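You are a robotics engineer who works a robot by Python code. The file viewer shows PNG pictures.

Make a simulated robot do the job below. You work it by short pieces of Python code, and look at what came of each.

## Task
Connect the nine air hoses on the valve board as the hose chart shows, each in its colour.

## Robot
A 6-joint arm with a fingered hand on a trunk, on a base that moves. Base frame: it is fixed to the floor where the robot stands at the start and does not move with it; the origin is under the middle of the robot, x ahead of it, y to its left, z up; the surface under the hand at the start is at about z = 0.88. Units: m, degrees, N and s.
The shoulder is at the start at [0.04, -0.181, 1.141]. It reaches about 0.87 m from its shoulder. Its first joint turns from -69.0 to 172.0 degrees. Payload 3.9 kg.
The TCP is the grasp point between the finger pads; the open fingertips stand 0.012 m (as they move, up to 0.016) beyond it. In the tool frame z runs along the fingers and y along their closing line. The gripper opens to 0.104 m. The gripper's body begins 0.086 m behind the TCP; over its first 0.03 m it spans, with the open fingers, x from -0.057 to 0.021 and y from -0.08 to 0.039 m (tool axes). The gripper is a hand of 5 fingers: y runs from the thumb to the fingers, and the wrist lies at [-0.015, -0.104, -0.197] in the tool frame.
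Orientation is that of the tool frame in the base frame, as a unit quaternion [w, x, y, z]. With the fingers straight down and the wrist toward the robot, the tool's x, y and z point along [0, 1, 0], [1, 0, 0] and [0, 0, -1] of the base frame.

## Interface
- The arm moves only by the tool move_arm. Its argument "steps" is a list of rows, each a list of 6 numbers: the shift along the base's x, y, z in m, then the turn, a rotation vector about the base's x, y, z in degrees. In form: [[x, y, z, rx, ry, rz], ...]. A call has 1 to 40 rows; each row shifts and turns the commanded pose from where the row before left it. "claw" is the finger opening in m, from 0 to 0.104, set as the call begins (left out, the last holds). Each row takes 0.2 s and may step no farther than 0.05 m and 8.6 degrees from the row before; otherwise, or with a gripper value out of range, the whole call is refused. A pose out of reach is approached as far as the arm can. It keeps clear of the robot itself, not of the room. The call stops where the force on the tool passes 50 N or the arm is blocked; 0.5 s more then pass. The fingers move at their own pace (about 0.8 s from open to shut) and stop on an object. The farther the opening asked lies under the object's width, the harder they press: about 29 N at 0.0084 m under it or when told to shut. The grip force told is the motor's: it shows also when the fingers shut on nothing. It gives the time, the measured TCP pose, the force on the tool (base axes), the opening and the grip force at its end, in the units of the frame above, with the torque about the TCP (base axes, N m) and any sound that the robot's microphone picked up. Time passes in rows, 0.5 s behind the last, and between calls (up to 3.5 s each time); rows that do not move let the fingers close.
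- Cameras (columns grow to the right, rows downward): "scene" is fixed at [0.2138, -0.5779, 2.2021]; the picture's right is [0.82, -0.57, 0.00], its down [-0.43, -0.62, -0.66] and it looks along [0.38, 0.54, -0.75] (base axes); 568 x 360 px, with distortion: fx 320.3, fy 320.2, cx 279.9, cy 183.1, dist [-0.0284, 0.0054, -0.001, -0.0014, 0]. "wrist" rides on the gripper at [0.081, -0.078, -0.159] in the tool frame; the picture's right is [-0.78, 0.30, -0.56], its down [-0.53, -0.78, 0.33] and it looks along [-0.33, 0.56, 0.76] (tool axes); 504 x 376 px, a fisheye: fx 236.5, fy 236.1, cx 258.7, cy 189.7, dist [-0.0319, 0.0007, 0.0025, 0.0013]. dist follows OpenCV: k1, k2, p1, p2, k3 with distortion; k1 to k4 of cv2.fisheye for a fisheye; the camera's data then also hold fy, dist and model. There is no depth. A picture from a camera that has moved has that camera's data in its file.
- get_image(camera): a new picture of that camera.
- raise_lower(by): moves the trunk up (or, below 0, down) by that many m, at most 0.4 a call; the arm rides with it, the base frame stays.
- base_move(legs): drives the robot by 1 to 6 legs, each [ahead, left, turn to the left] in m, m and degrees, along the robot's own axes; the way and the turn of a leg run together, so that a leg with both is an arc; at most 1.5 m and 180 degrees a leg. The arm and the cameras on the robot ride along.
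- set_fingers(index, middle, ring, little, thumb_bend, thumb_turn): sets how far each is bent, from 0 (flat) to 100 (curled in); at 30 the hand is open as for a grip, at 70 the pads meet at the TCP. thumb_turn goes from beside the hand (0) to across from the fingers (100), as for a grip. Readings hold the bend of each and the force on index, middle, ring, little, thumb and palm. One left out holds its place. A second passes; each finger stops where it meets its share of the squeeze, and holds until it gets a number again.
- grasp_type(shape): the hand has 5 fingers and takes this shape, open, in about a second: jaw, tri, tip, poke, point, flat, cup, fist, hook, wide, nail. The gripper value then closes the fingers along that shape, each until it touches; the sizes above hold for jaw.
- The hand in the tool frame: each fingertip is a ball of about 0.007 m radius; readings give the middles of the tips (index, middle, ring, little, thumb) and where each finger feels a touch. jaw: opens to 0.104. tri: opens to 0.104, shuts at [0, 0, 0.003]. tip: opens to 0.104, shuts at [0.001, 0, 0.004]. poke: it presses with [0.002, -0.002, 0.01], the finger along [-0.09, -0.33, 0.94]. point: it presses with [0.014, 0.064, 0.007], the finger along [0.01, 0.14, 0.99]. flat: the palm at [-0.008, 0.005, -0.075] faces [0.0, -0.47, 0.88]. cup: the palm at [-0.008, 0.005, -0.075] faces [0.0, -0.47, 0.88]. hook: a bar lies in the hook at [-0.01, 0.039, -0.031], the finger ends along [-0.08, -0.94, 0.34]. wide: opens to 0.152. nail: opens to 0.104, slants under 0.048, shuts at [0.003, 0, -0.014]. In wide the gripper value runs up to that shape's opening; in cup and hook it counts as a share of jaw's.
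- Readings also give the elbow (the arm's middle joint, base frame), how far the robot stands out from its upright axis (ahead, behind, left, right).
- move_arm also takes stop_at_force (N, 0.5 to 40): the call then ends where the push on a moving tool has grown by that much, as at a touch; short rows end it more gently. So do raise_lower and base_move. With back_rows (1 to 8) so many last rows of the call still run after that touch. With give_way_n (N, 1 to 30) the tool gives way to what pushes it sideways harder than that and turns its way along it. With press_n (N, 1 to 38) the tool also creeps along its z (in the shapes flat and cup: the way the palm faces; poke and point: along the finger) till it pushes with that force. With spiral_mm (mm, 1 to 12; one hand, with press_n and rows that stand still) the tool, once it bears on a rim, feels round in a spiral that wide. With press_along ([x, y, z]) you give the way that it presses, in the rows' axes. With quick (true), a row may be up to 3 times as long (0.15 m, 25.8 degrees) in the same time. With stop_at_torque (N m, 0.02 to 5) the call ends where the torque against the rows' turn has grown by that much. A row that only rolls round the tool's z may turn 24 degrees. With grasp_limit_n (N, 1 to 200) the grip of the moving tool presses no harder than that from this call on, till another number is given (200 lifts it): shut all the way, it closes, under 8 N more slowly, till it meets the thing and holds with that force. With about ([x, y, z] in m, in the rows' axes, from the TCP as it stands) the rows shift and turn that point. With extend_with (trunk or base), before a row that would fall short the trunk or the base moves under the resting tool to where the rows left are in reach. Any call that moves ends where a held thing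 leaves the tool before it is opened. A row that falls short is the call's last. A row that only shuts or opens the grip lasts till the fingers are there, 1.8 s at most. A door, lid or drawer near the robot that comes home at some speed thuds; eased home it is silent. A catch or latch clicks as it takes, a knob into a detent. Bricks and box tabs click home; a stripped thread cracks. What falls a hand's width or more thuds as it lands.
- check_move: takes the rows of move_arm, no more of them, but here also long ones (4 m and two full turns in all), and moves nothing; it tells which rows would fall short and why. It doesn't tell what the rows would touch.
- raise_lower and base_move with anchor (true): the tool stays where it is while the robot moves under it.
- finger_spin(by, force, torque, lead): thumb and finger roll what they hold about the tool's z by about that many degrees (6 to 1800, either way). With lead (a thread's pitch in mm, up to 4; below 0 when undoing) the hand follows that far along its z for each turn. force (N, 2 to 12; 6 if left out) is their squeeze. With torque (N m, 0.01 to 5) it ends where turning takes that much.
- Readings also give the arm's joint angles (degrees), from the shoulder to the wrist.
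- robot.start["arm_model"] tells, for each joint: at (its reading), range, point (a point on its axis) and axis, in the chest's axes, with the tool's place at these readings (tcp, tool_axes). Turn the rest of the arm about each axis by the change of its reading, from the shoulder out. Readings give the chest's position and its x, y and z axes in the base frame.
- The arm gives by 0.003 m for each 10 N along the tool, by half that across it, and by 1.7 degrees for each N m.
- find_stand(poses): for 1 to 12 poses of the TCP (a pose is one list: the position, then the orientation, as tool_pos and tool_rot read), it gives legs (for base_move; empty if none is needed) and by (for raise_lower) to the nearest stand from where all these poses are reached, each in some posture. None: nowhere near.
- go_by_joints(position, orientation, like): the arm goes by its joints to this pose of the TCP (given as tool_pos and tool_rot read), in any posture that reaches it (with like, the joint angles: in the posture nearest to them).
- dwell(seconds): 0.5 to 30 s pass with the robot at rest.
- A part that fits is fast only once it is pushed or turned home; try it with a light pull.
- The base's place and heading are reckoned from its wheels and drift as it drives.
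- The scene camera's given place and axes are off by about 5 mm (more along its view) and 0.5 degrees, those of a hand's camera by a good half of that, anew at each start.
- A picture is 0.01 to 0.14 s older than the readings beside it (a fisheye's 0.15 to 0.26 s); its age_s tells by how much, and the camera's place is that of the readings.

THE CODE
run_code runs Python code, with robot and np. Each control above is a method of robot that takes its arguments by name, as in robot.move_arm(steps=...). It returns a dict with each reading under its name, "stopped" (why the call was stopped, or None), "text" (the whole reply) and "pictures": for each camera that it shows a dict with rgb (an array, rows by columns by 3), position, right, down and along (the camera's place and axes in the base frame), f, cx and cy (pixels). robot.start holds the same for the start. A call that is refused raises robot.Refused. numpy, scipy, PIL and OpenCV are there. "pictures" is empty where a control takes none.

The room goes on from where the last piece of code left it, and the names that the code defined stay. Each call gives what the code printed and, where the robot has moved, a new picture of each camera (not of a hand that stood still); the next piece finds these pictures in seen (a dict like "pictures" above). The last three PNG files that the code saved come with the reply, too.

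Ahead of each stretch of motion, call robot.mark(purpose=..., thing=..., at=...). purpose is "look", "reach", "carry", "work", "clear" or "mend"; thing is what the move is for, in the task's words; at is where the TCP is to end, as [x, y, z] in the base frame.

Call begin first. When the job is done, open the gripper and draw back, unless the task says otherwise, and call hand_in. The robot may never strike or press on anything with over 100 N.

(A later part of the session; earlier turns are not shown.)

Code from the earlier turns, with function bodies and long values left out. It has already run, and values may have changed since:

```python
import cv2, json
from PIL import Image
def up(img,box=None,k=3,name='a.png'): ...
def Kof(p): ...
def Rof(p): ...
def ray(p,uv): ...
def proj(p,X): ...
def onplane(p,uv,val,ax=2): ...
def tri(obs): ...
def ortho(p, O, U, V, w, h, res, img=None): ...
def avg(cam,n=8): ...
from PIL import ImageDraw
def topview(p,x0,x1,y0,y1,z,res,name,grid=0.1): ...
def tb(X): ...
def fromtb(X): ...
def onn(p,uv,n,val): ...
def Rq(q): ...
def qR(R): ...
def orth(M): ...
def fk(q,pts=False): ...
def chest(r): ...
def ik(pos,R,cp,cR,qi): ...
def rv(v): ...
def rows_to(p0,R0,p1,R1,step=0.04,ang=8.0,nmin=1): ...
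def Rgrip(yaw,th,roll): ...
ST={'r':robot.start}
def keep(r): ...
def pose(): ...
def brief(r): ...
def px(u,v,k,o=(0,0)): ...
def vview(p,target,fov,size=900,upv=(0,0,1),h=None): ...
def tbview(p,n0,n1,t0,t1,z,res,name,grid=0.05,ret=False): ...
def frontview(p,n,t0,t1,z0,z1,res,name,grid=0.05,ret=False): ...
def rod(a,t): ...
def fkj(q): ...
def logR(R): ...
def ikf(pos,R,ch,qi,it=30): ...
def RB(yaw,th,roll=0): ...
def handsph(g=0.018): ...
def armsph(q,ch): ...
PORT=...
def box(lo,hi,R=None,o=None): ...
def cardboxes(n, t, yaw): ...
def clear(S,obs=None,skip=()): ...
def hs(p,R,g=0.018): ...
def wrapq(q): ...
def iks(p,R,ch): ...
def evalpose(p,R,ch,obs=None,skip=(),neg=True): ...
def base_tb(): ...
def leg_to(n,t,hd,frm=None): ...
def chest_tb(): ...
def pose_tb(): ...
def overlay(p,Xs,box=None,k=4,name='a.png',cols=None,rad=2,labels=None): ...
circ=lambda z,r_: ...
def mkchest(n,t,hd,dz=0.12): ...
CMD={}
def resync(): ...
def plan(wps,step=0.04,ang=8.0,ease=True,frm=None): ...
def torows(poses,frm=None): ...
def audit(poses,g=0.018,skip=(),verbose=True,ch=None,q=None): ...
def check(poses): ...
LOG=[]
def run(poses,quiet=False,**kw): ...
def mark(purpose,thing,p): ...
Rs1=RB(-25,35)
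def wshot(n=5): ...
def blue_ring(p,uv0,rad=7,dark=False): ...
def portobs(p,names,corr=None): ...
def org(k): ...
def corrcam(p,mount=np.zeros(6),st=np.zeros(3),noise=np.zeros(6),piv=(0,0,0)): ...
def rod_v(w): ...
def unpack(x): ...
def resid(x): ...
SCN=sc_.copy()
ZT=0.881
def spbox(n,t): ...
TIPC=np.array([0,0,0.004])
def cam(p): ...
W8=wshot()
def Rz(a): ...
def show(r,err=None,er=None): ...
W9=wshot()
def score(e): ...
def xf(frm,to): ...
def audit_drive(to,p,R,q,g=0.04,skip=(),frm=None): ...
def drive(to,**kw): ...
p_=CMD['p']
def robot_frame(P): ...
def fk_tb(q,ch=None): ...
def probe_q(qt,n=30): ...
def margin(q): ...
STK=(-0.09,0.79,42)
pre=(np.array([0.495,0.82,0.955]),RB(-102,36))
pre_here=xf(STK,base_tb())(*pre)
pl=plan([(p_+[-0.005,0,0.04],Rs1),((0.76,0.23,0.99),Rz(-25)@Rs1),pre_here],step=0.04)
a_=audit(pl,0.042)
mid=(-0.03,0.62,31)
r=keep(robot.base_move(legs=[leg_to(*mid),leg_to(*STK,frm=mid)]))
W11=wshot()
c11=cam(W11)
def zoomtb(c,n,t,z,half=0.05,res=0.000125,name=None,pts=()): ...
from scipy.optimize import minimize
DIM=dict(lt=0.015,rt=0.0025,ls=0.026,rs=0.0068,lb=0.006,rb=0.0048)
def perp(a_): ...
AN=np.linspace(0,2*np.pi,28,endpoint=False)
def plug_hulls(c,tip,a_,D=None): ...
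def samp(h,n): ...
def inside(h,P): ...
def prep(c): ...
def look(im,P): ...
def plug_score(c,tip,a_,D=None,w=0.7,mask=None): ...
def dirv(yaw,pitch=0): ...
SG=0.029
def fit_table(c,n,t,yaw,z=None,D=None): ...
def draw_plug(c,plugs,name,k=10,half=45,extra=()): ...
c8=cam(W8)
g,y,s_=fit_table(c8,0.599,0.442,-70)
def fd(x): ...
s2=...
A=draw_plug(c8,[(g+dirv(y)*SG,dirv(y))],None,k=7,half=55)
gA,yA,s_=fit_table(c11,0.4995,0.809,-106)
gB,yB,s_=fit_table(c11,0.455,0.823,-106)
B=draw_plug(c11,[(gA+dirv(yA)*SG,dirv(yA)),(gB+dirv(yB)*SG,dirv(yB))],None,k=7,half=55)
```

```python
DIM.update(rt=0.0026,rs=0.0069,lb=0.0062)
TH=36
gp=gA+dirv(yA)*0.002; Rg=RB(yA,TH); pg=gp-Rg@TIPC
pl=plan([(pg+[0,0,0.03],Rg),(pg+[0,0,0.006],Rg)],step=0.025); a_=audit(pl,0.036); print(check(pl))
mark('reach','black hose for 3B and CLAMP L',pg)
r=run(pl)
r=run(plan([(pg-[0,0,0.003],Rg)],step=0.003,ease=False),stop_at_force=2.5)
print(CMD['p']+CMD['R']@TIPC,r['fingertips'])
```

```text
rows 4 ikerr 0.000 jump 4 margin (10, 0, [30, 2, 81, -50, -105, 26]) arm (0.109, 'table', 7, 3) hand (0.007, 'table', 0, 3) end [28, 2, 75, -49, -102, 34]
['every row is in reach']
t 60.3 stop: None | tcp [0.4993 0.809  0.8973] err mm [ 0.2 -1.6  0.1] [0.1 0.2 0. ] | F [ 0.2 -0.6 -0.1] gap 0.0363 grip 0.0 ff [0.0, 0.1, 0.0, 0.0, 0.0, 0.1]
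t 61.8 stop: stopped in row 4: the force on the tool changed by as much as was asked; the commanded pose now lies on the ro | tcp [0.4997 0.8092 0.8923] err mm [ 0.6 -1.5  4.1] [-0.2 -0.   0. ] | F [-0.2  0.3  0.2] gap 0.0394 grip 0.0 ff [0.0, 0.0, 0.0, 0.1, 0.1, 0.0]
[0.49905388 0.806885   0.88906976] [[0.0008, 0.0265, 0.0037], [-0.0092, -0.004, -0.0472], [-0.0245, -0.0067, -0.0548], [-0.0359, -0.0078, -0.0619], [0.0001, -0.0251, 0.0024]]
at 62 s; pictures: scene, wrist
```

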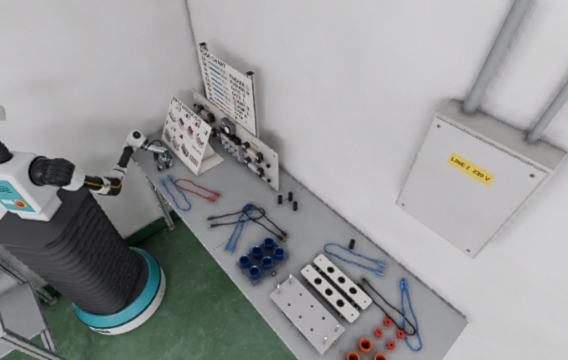

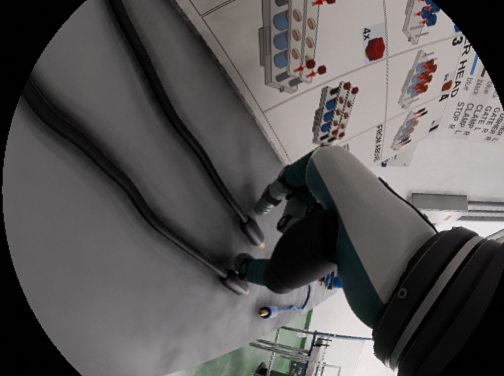

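```python
W12=wshot(); c12=cam(W12)
g2_,y2_,s_=fit_table(c12,gA[0],gA[1],yA); print(g2_,y2_,s_)
pm,Rm=pose_tb(); tp=pm+np.array(ST['r']['fingertips'])@Rm.T
print(tb(tri([(c11,proj(c11,fromtb(gA))[0]),(c12,proj(c12,fromtb(g2_))[0])])[0]))
draw_plug(c12,[(gA+dirv(yA)*SG,dirv(yA))],'a.png',extra=[tp[0],tp[4],(tp[0]+tp[4])/2])
```

```text
[0.49949859 0.81062427 0.888     ] -105.66762599133544 2650.019809070621
[0.49942439 0.80958891 0.88745872]
at 62 s; pictures: a.png
```

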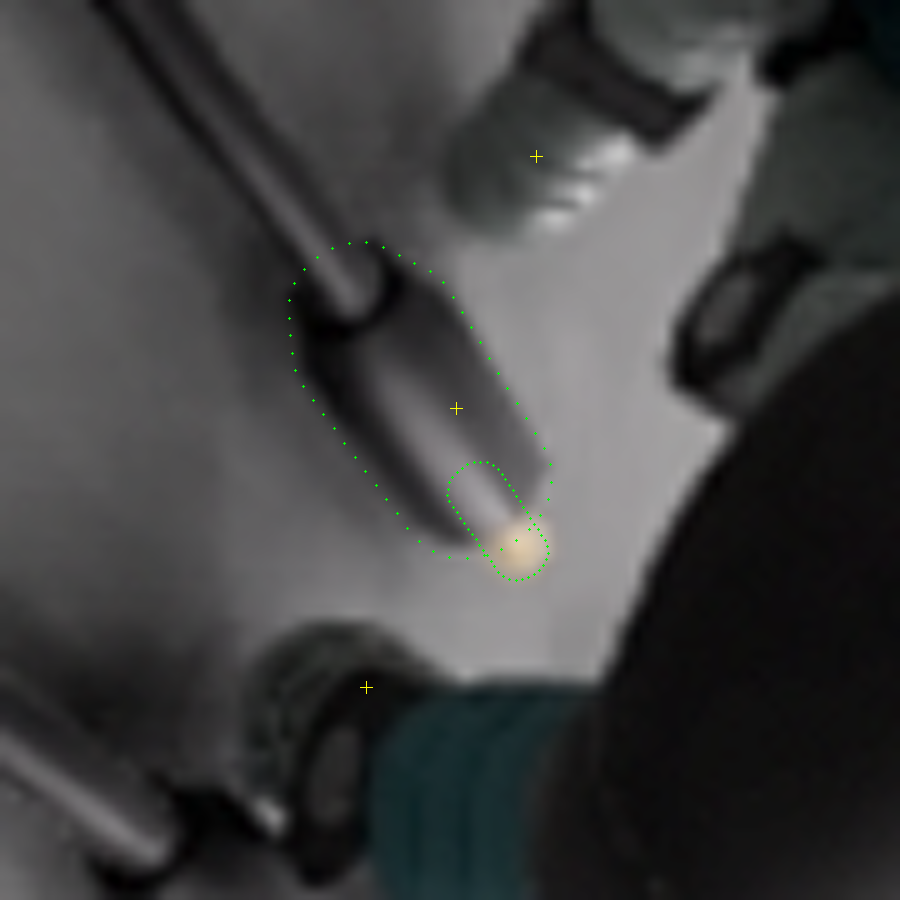

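```python
r=run([],hold=1,claw=0.0,grasp_limit_n=25); print(r['fingertips'])
W13=wshot(); up(W13['rgb'],(205,185,295,275),10,'a.png')
```

```text
t 64.7 stop: None | tcp [0.4993 0.81   0.8922] err mm [-0.4  0.9 -0.1] [ 0.2 -0.1 -0.1] | F [-0.4  0.   0.6] gap 0.0148 grip 24.9 ff [18.5, 0.1, 0.0, 0.0, 18.7, 0.0]
    {'mean force': [-0.11, -0.17, 0.5], 'touch': [[0.0008, 0.0144, 0.0036], None, None, None, [0.0016, 0.0026, 0.0027]]}
[[0.0002, 0.0175, 0.0027], [-0.0088, -0.0039, -0.0547], [-0.0256, -0.0075, -0.061], [-0.0358, -0.0069, -0.0668], [-0.0004, -0.0023, 0.0013]]
at 65 s; pictures: scene, wrist, a.png
```

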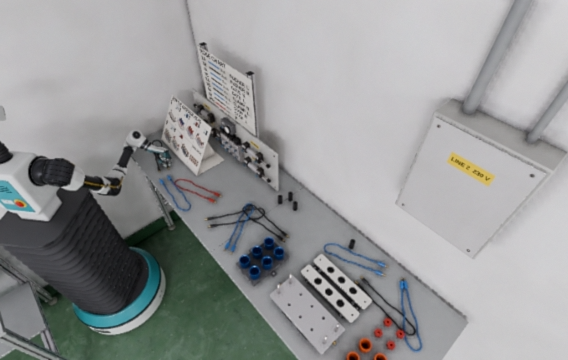

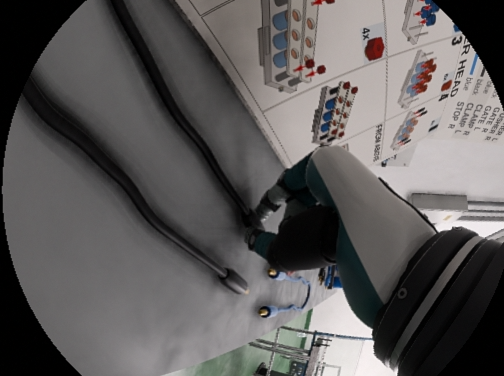

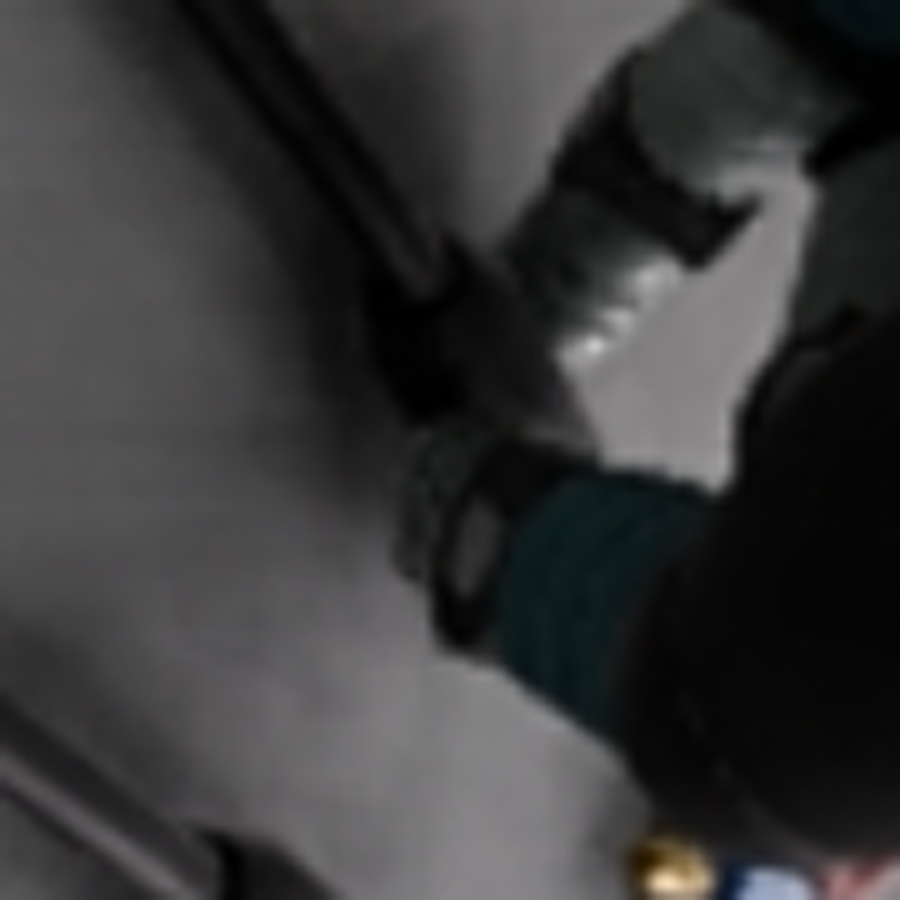

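```python
for st_ in ((0.08,0.72,28),(0.06,0.73,30),(0.08,0.70,22)):
    ch=mkchest(*st_); print(st_,[score(evalpose(np.array(PORT[k])-[d,0,0],RB(0,36,ro),ch)) for k,ro in (('CLAMP L',0),('3B',15)) for d in (0.015,0.09)])
STI=(0.07,0.73,27)
p_=CMD['p']
lift=(np.array([0.50,0.775,0.99]),RB(-60,36))
pl=plan([(p_+[0,0,0.025],Rg),lift],step=0.03); a_=audit(pl,0.02); print(check(pl))
audit_drive(STI,*lift,a_['q'],g=0.02); print(xf(base_tb(),STI)(*lift)[0])
```

```text
(0.08, 0.72, 28) [54, 45, 57, 41]
(0.06, 0.73, 30) [48, 37, 55, 45]
(0.08, 0.7, 22) [45, 47, 46, 44]
rows 8 ikerr 0.000 jump 8 margin (12, 0, [29, 2, 76, -49, -103, 33]) arm (0.118, 'wallL', 7, 0) hand (0.019, 'table', 0, 0) end [14, 14, 117, -23, -95, -9]
['every row is in reach']
drive [  0.102  -0.138 -15.3  ] arm (0.066, 'table', 2, np.float64(1.0)) hand (0.007, 'cardface', 2, np.float64(0.86)) max n 0.070
[0.63850889 0.56415887 0.99      ]
at 65 s; pictures: scene, wrist
```

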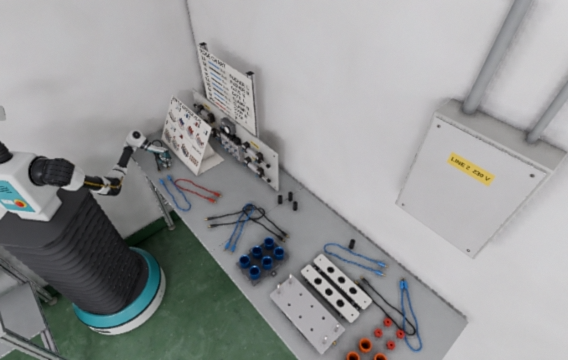

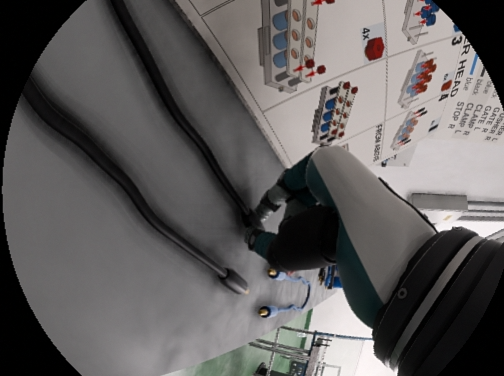

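```python
lift=(np.array([0.50,0.70,0.98]),RB(-55,36))
pl=plan([(p_+[0,0,0.025],Rg),lift],step=0.03); a_=audit(pl,0.02); ck=check(pl); print(ck)
audit_drive(STI,*lift,a_['q'],g=0.02); print(xf(base_tb(),STI)(*lift)[0])
assert ck[0].startswith('every') and a_['m']>5
mark('carry','black hose plug to CLAMP L',np.array(PORT['CLAMP L'])-[0.02,0,0])
r=run(pl,hold=1); print(r['fingertips'])
W14=wshot(); up(W14['rgb'],(205,185,295,275),10,'a.png')
```

```text
rows 9 ikerr 0.000 jump 15 margin (12, 0, [29, 2, 76, -49, -103, 33]) arm (0.118, 'wallL', 7, 0) hand (0.018, 'table', 0, 0) end [-8, 46, 128, 1, -88, 15]
['every row is in reach']
drive [  0.102  -0.138 -15.3  ] arm (0.136, 'table', 2, np.float64(1.0)) hand (0.047, 'cardface', 2, np.float64(0.64)) max n 0.070
[0.61871841 0.49181706 0.98      ]
t 67.3 stop: None | tcp [0.4986 0.6998 0.9823] err mm [-1.4 -0.2  2.3] [ 0.3  0.2 -0.1] | F [ 0.3 -0.1 -0.4] gap 0.0148 grip 25.1 ff [18.5, 0.1, 0.1, 0.0, 18.4, 0.1]
    {'touch': [[0.0002, 0.0154, 0.004], None, None, None, [0.0013, 0.0025, 0.0028]]}
[[0.0002, 0.0175, 0.0027], [-0.0084, -0.0035, -0.0586], [-0.0255, -0.0048, -0.0665], [-0.0372, -0.0052, -0.0708], [0.0002, -0.0004, 0.0009]]
at 69 s; pictures: scene, wrist, a.png
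```

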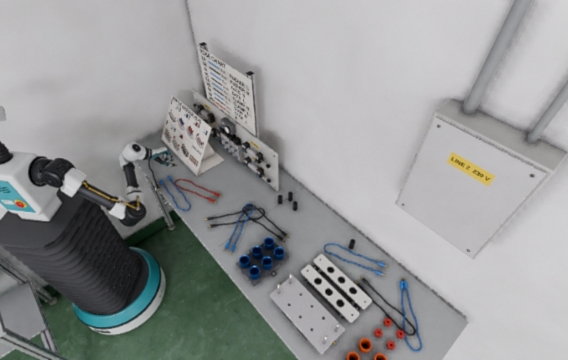

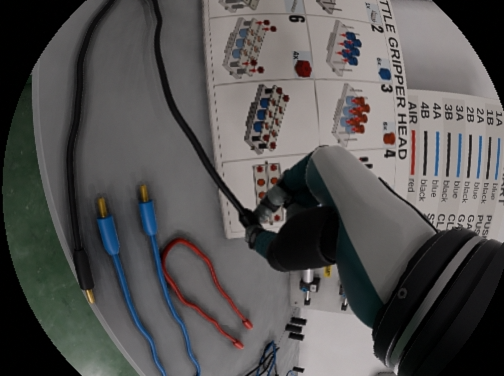

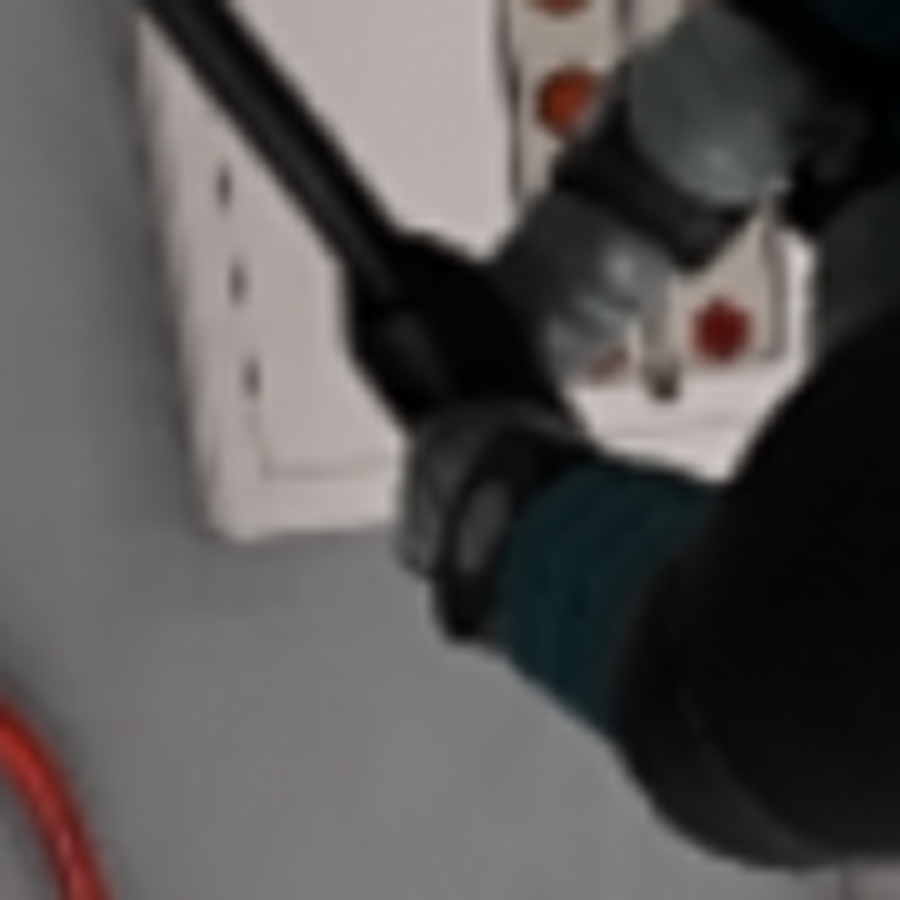

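```python
W14=wshot(); c14=cam(W14); S5=avg('scene',8)
tbview(c14,0.32,0.68,0.45,1.1,0.886,0.0005,'a.png')
up(S5['rgb'],(110,110,230,230),9,'b.png'); up(W14['rgb'],None,2.5,'c.png')
```

```text
at 69 s; pictures: a.png, b.png, c.png
```

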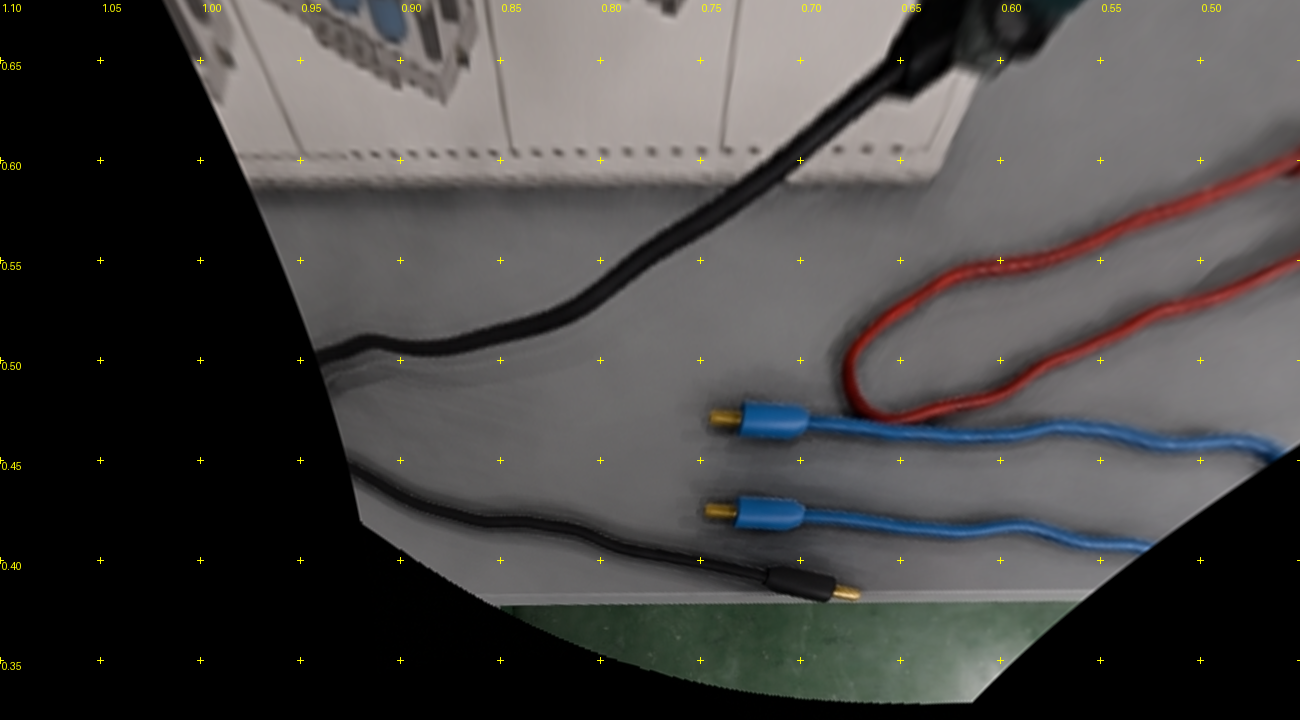

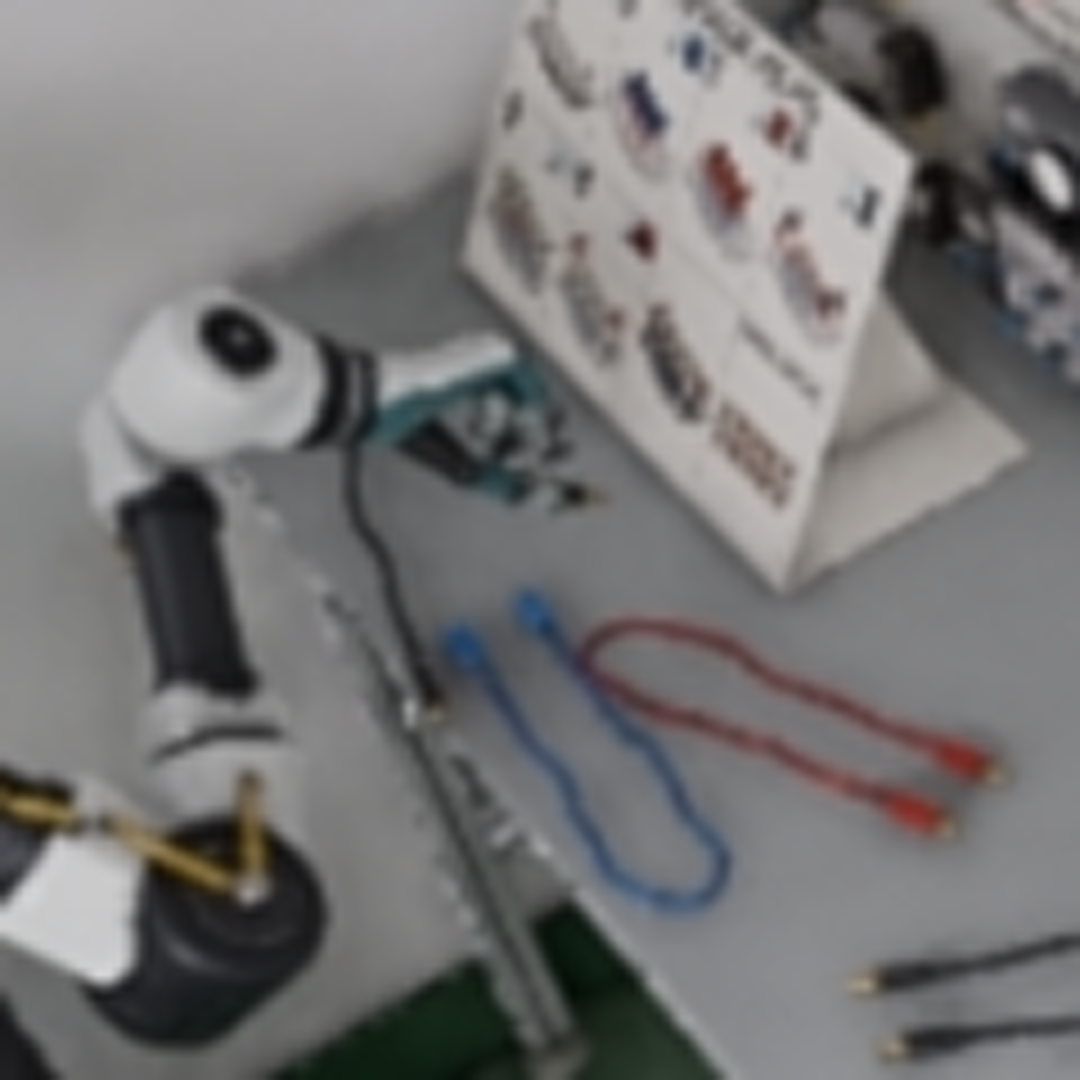

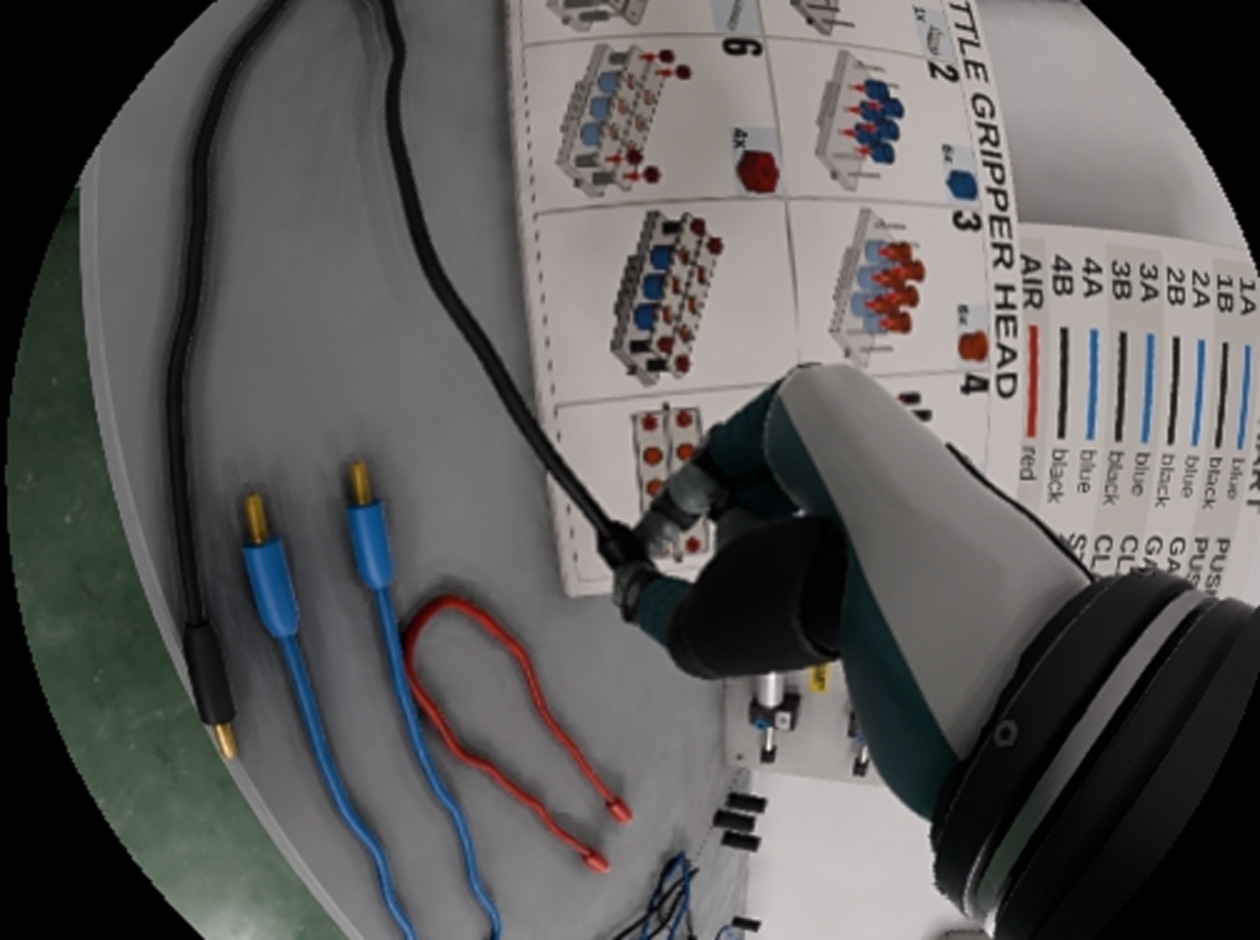

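```python
def RBp(yaw,pitch=0,roll=0,th=36): return rv([0,0,yaw])@rv([0,-pitch,0])@RB(0,th,roll)
for top in (((0.52,0.72,1.50),RBp(-30,50)),((0.53,0.72,1.50),RBp(-20,45)),((0.53,0.72,1.50),RBp(-40,55))):
    pl=plan([((0.52,0.79,1.12),RBp(-55,20)),((0.53,0.81,1.30),RBp(-45,40)),top],step=0.035); a_=audit(pl,0.02); print(check(pl))
    audit_drive(STI,*top,a_['q'],g=0.02); print(xf(base_tb(),STI)(*top)[0])
```

```text
rows 18 ikerr 0.000 jump 13 margin (6, 17, [79, 19, 117, -17, -109, -88]) arm (0.157, 'table', 2, 2) hand (0.105, 'table', 0, 0) end [79, 19, 117, -17, -109, -88]
['every row is in reach']
drive [  0.102  -0.138 -15.3  ] arm (0.196, 'cardface', 2, np.float64(1.0)) hand (0.201, 'chart', 0, np.float64(1.0)) max n 0.070
[0.6432502  0.50573777 1.5       ]
rows 18 ikerr 0.000 jump 13 margin (0, 17, [81, 30, 118, 5, -115, -78]) arm (0.157, 'table', 2, 2) hand (0.105, 'table', 0, 0) end [81, 30, 118, 5, -115, -78]
['every row is in reach']
drive [  0.102  -0.138 -15.3  ] arm (0.208, 'cardface', 2, np.float64(1.0)) hand (0.193, 'chart', 0, np.float64(1.0)) max n 0.070
[0.65289578 0.50309904 1.5       ]
rows 18 ikerr 0.000 jump 13 margin (17, 0, [0, 35, 127, -6, -93, 4]) arm (0.157, 'table', 2, 2) hand (0.105, 'table', 0, 0) end [75, 14, 113, -32, -97, -91]
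['every row is in reach']
drive [  0.102  -0.138 -15.3  ] arm (0.193, 'cardface', 2, np.float64(1.0)) hand (0.189, 'chart', 0, np.float64(1.0)) max n 0.070
[0.65289578 0.50309904 1.5       ]
at 69 s; pictures: scene, wrist
```

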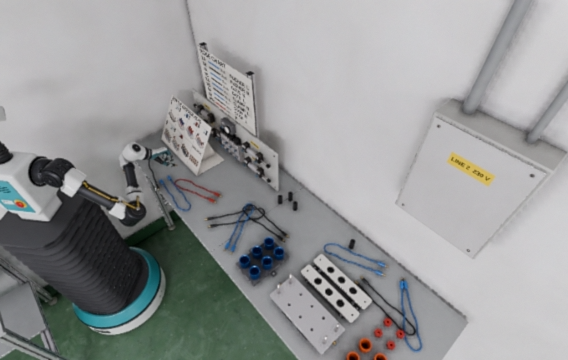

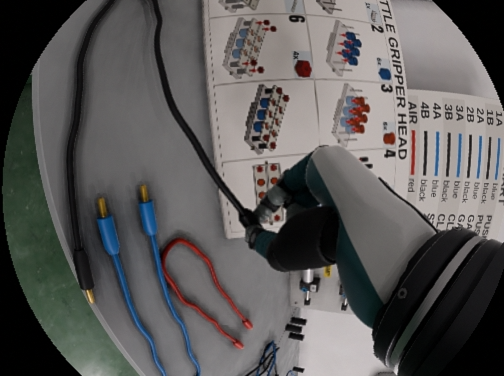

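```python
top=((0.54,0.74,1.50),RBp(-40,55))
pl=plan([((0.52,0.79,1.12),RBp(-55,20)),((0.535,0.80,1.32),RBp(-48,42))],step=0.035); a_=audit(pl,0.02)
r=run(pl,hold=1); print(r['fingertips'])
S6=avg('scene',6); up(S6['rgb'],(90,80,230,230),7,'a.png')
```

```text
rows 12 ikerr 0.000 jump 13 margin (17, 0, [0, 35, 127, -6, -93, 3]) arm (0.158, 'table', 2, 2) hand (0.104, 'table', 0, 0) end [52, 0, 111, -52, -88, -68]
t 73.0 stop: None | tcp [0.5352 0.7998 1.3194] err mm [ 0.2 -0.2 -0.6] [ 0.3 -0.1  0.2] | F [-0.6  0.1  0. ] gap 0.0137 grip 25.4 ff [17.7, 0.1, 0.1, 0.1, 18.2, 0.0]
    {'touch': [[0.0013, 0.0143, 0.0047], None, None, None, [-0.0002, 0.0034, 0.0027]]}
[[-0.0002, 0.0168, 0.0028], [-0.0084, -0.0035, -0.0586], [-0.025, -0.0033, -0.0659], [-0.0372, -0.0052, -0.0708], [0.0002, -0.0004, 0.0009]]
at 73 s; pictures: scene, wrist, a.png
```

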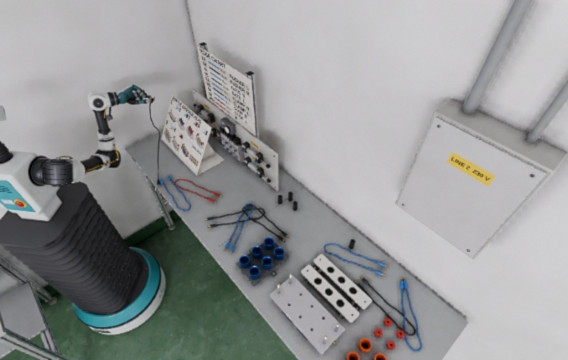

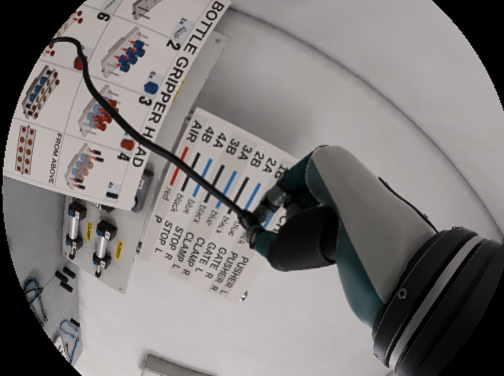

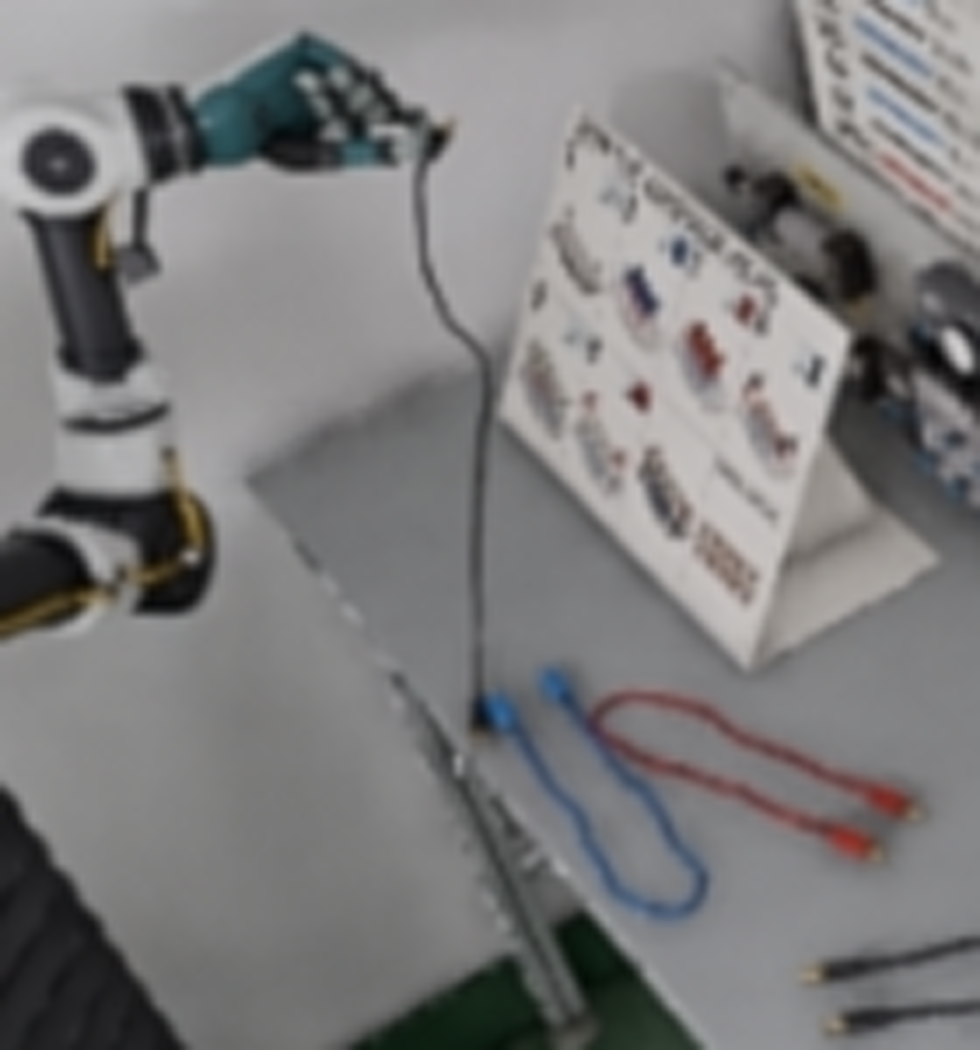

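```python
top=((0.54,0.75,1.48),RBp(-40,55))
pl=plan([top],step=0.035); a_=audit(pl,0.02); audit_drive(STI,*top,a_['q'],g=0.02)
r=run(pl)
S7=avg('scene',4); up(S7['rgb'],(80,50,230,230),6,'a.png')
```

```text
rows 6 ikerr 0.000 jump 4 margin (22, 4, [70, 10, 112, -37, -93, -87]) arm (0.179, 'wallL', 7, 0) hand (0.21, 'wallL', 19, 0) end [72, 11, 111, -35, -93, -89]
drive [  0.102  -0.138 -15.3  ] arm (0.191, 'cardface', 2, np.float64(1.0)) hand (0.172, 'chart', 0, np.float64(1.0)) max n 0.070
t 74.6 stop: None | tcp [0.5398 0.7491 1.479 ] err mm [-0.2 -0.9 -1. ] [ 0.1  0.  -0.1] | F [ 0.7 -0.4 -0.8] gap 0.0136 grip 25.1 ff [17.8, 0.0, 0.0, 0.0, 18.0, 0.0]
    {'touch': [[0.0014, 0.0138, 0.0042], None, None, None, [0.0012, 0.0032, 0.0036]]}
at 76 s; pictures: scene, wrist, a.png
```

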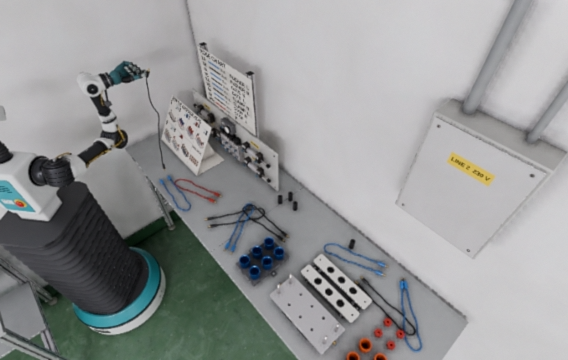

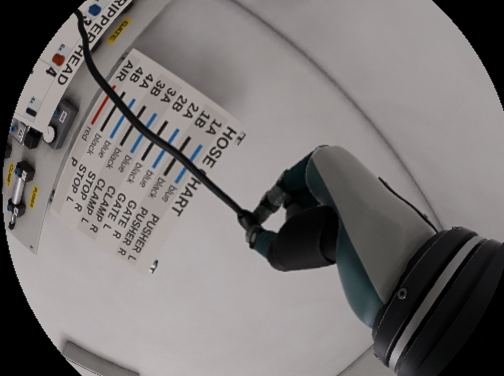

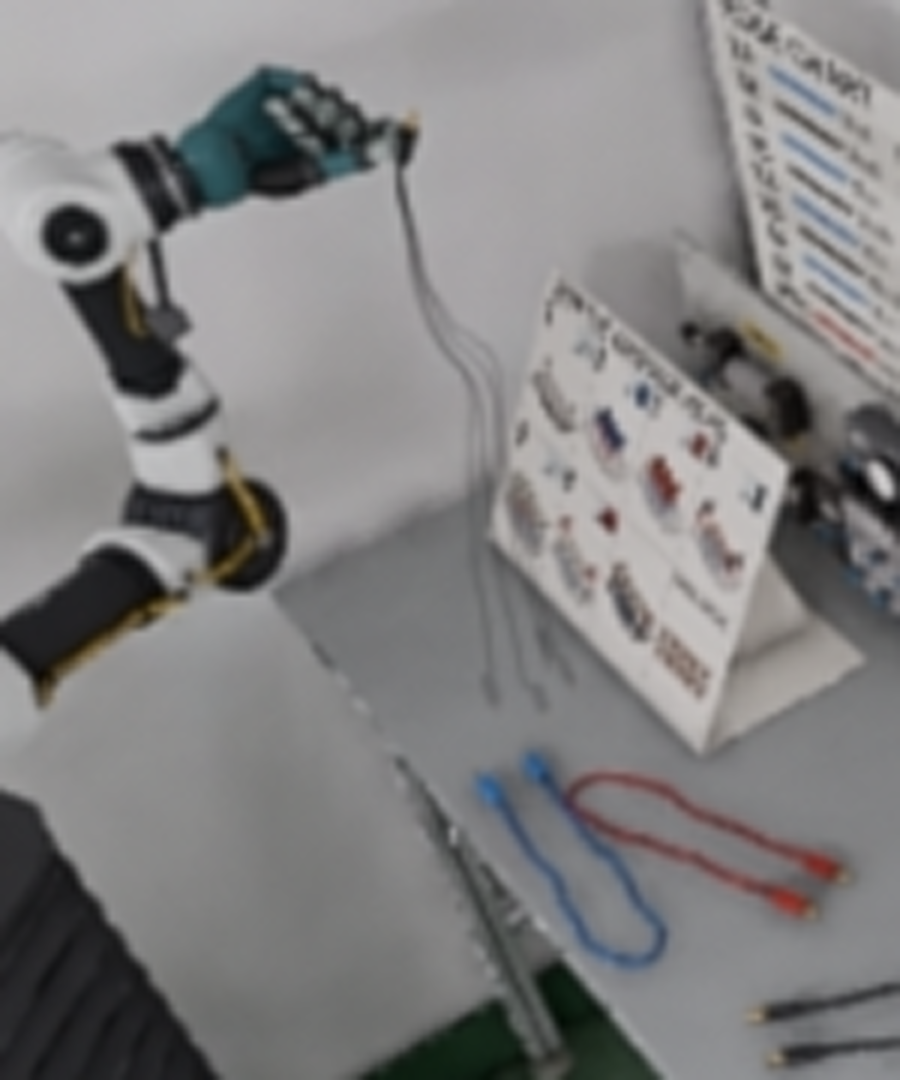

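```python
r=drive(STI); print(r['fingertips'])
```

```text
t 81.9 stop: stopped in leg 1: the held thing left the tool; the commanded pose is now the measured one | tcp [0.5409 0.7519 1.4786] err mm None None | F [ 0.1 -0.3  0. ] gap 0.0 grip 25.0 ff [0.0, 0.0, 0.1, 0.0, 0.1, 0.0]
    {'heard': 'thud'}
base [-0.0921  0.7849 42.3   ]
[[0.002, 0.0048, 0.004], [-0.0085, -0.0044, -0.0541], [-0.0248, -0.0068, -0.0622], [-0.0363, -0.0076, -0.0665], [-0.003, -0.0014, 0.0017]]
at 82 s; pictures: scene, wrist
```

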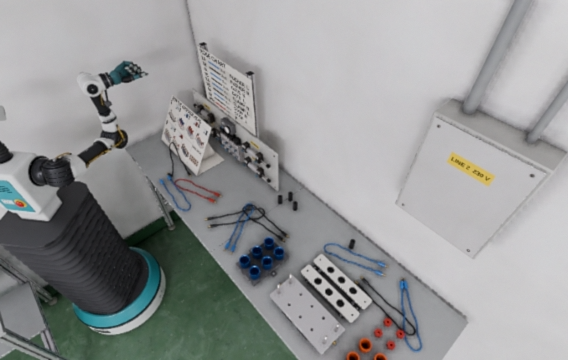

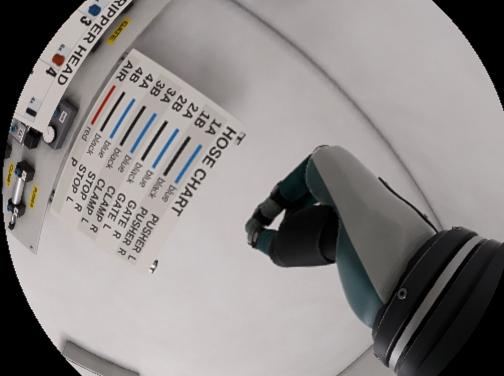

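```python
S8=avg('scene',10); up(S8['rgb'],(130,110,240,220),10,'a.png')
Sc8=corrcam(S8,SCN); tbview(Sc8,0.36,0.80,0.38,1.16,0.886,0.0006,'b.png')
ims=[W13['rgb'],W14['rgb'],seen['wrist']['rgb']]
Image.fromarray(np.hstack([cv2.resize((255*(i[190:270,220:290]/255.)**0.6).astype(np.uint8),None,fx=7,fy=7,interpolation=cv2.INTER_CUBIC) for i in ims])).save('c.png')
for r_ in LOG[-6:]: print(r_['time_s'],r_['finger_gap'],r_['bend'],r_['fingertips'][0],r_['fingertips'][4],r_.get('touch'))
```

```text
60.3 0.0363 [55.0, 93.0, 95.0, 96.0, 55.0, 100.0] [0.0003, 0.0267, 0.0042] [0.0001, -0.0251, 0.0024] None
61.8 0.0394 [55.0, 93.0, 95.0, 96.0, 55.0, 100.0] [0.0008, 0.0265, 0.0037] [0.0001, -0.0251, 0.0024] None
64.7 0.0148 [61.0, 97.0, 99.0, 100.0, 73.0, 100.0] [0.0002, 0.0175, 0.0027] [-0.0004, -0.0023, 0.0013] [[0.0008, 0.0144, 0.0036], None, None, None, [0.0016, 0.0026, 0.0027]]
67.3 0.0148 [62.0, 100.0, 100.0, 100.0, 74.0, 100.0] [0.0002, 0.0175, 0.0027] [0.0002, -0.0004, 0.0009] [[0.0002, 0.0154, 0.004], None, None, None, [0.0013, 0.0025, 0.0028]]
73.0 0.0137 [63.0, 100.0, 100.0, 100.0, 73.0, 100.0] [-0.0002, 0.0168, 0.0028] [0.0002, -0.0004, 0.0009] [[0.0013, 0.0143, 0.0047], None, None, None, [-0.0002, 0.0034, 0.0027]]
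74.6 0.0136 [63.0, 100.0, 100.0, 100.0, 73.0, 100.0] [-0.0002, 0.0168, 0.0028] [0.0002, -0.0004, 0.0009] [[0.0014, 0.0138, 0.0042], None, None, None, [0.0012, 0.0032, 0.0036]]
at 82 s; pictures: a.png, b.png, c.png
```

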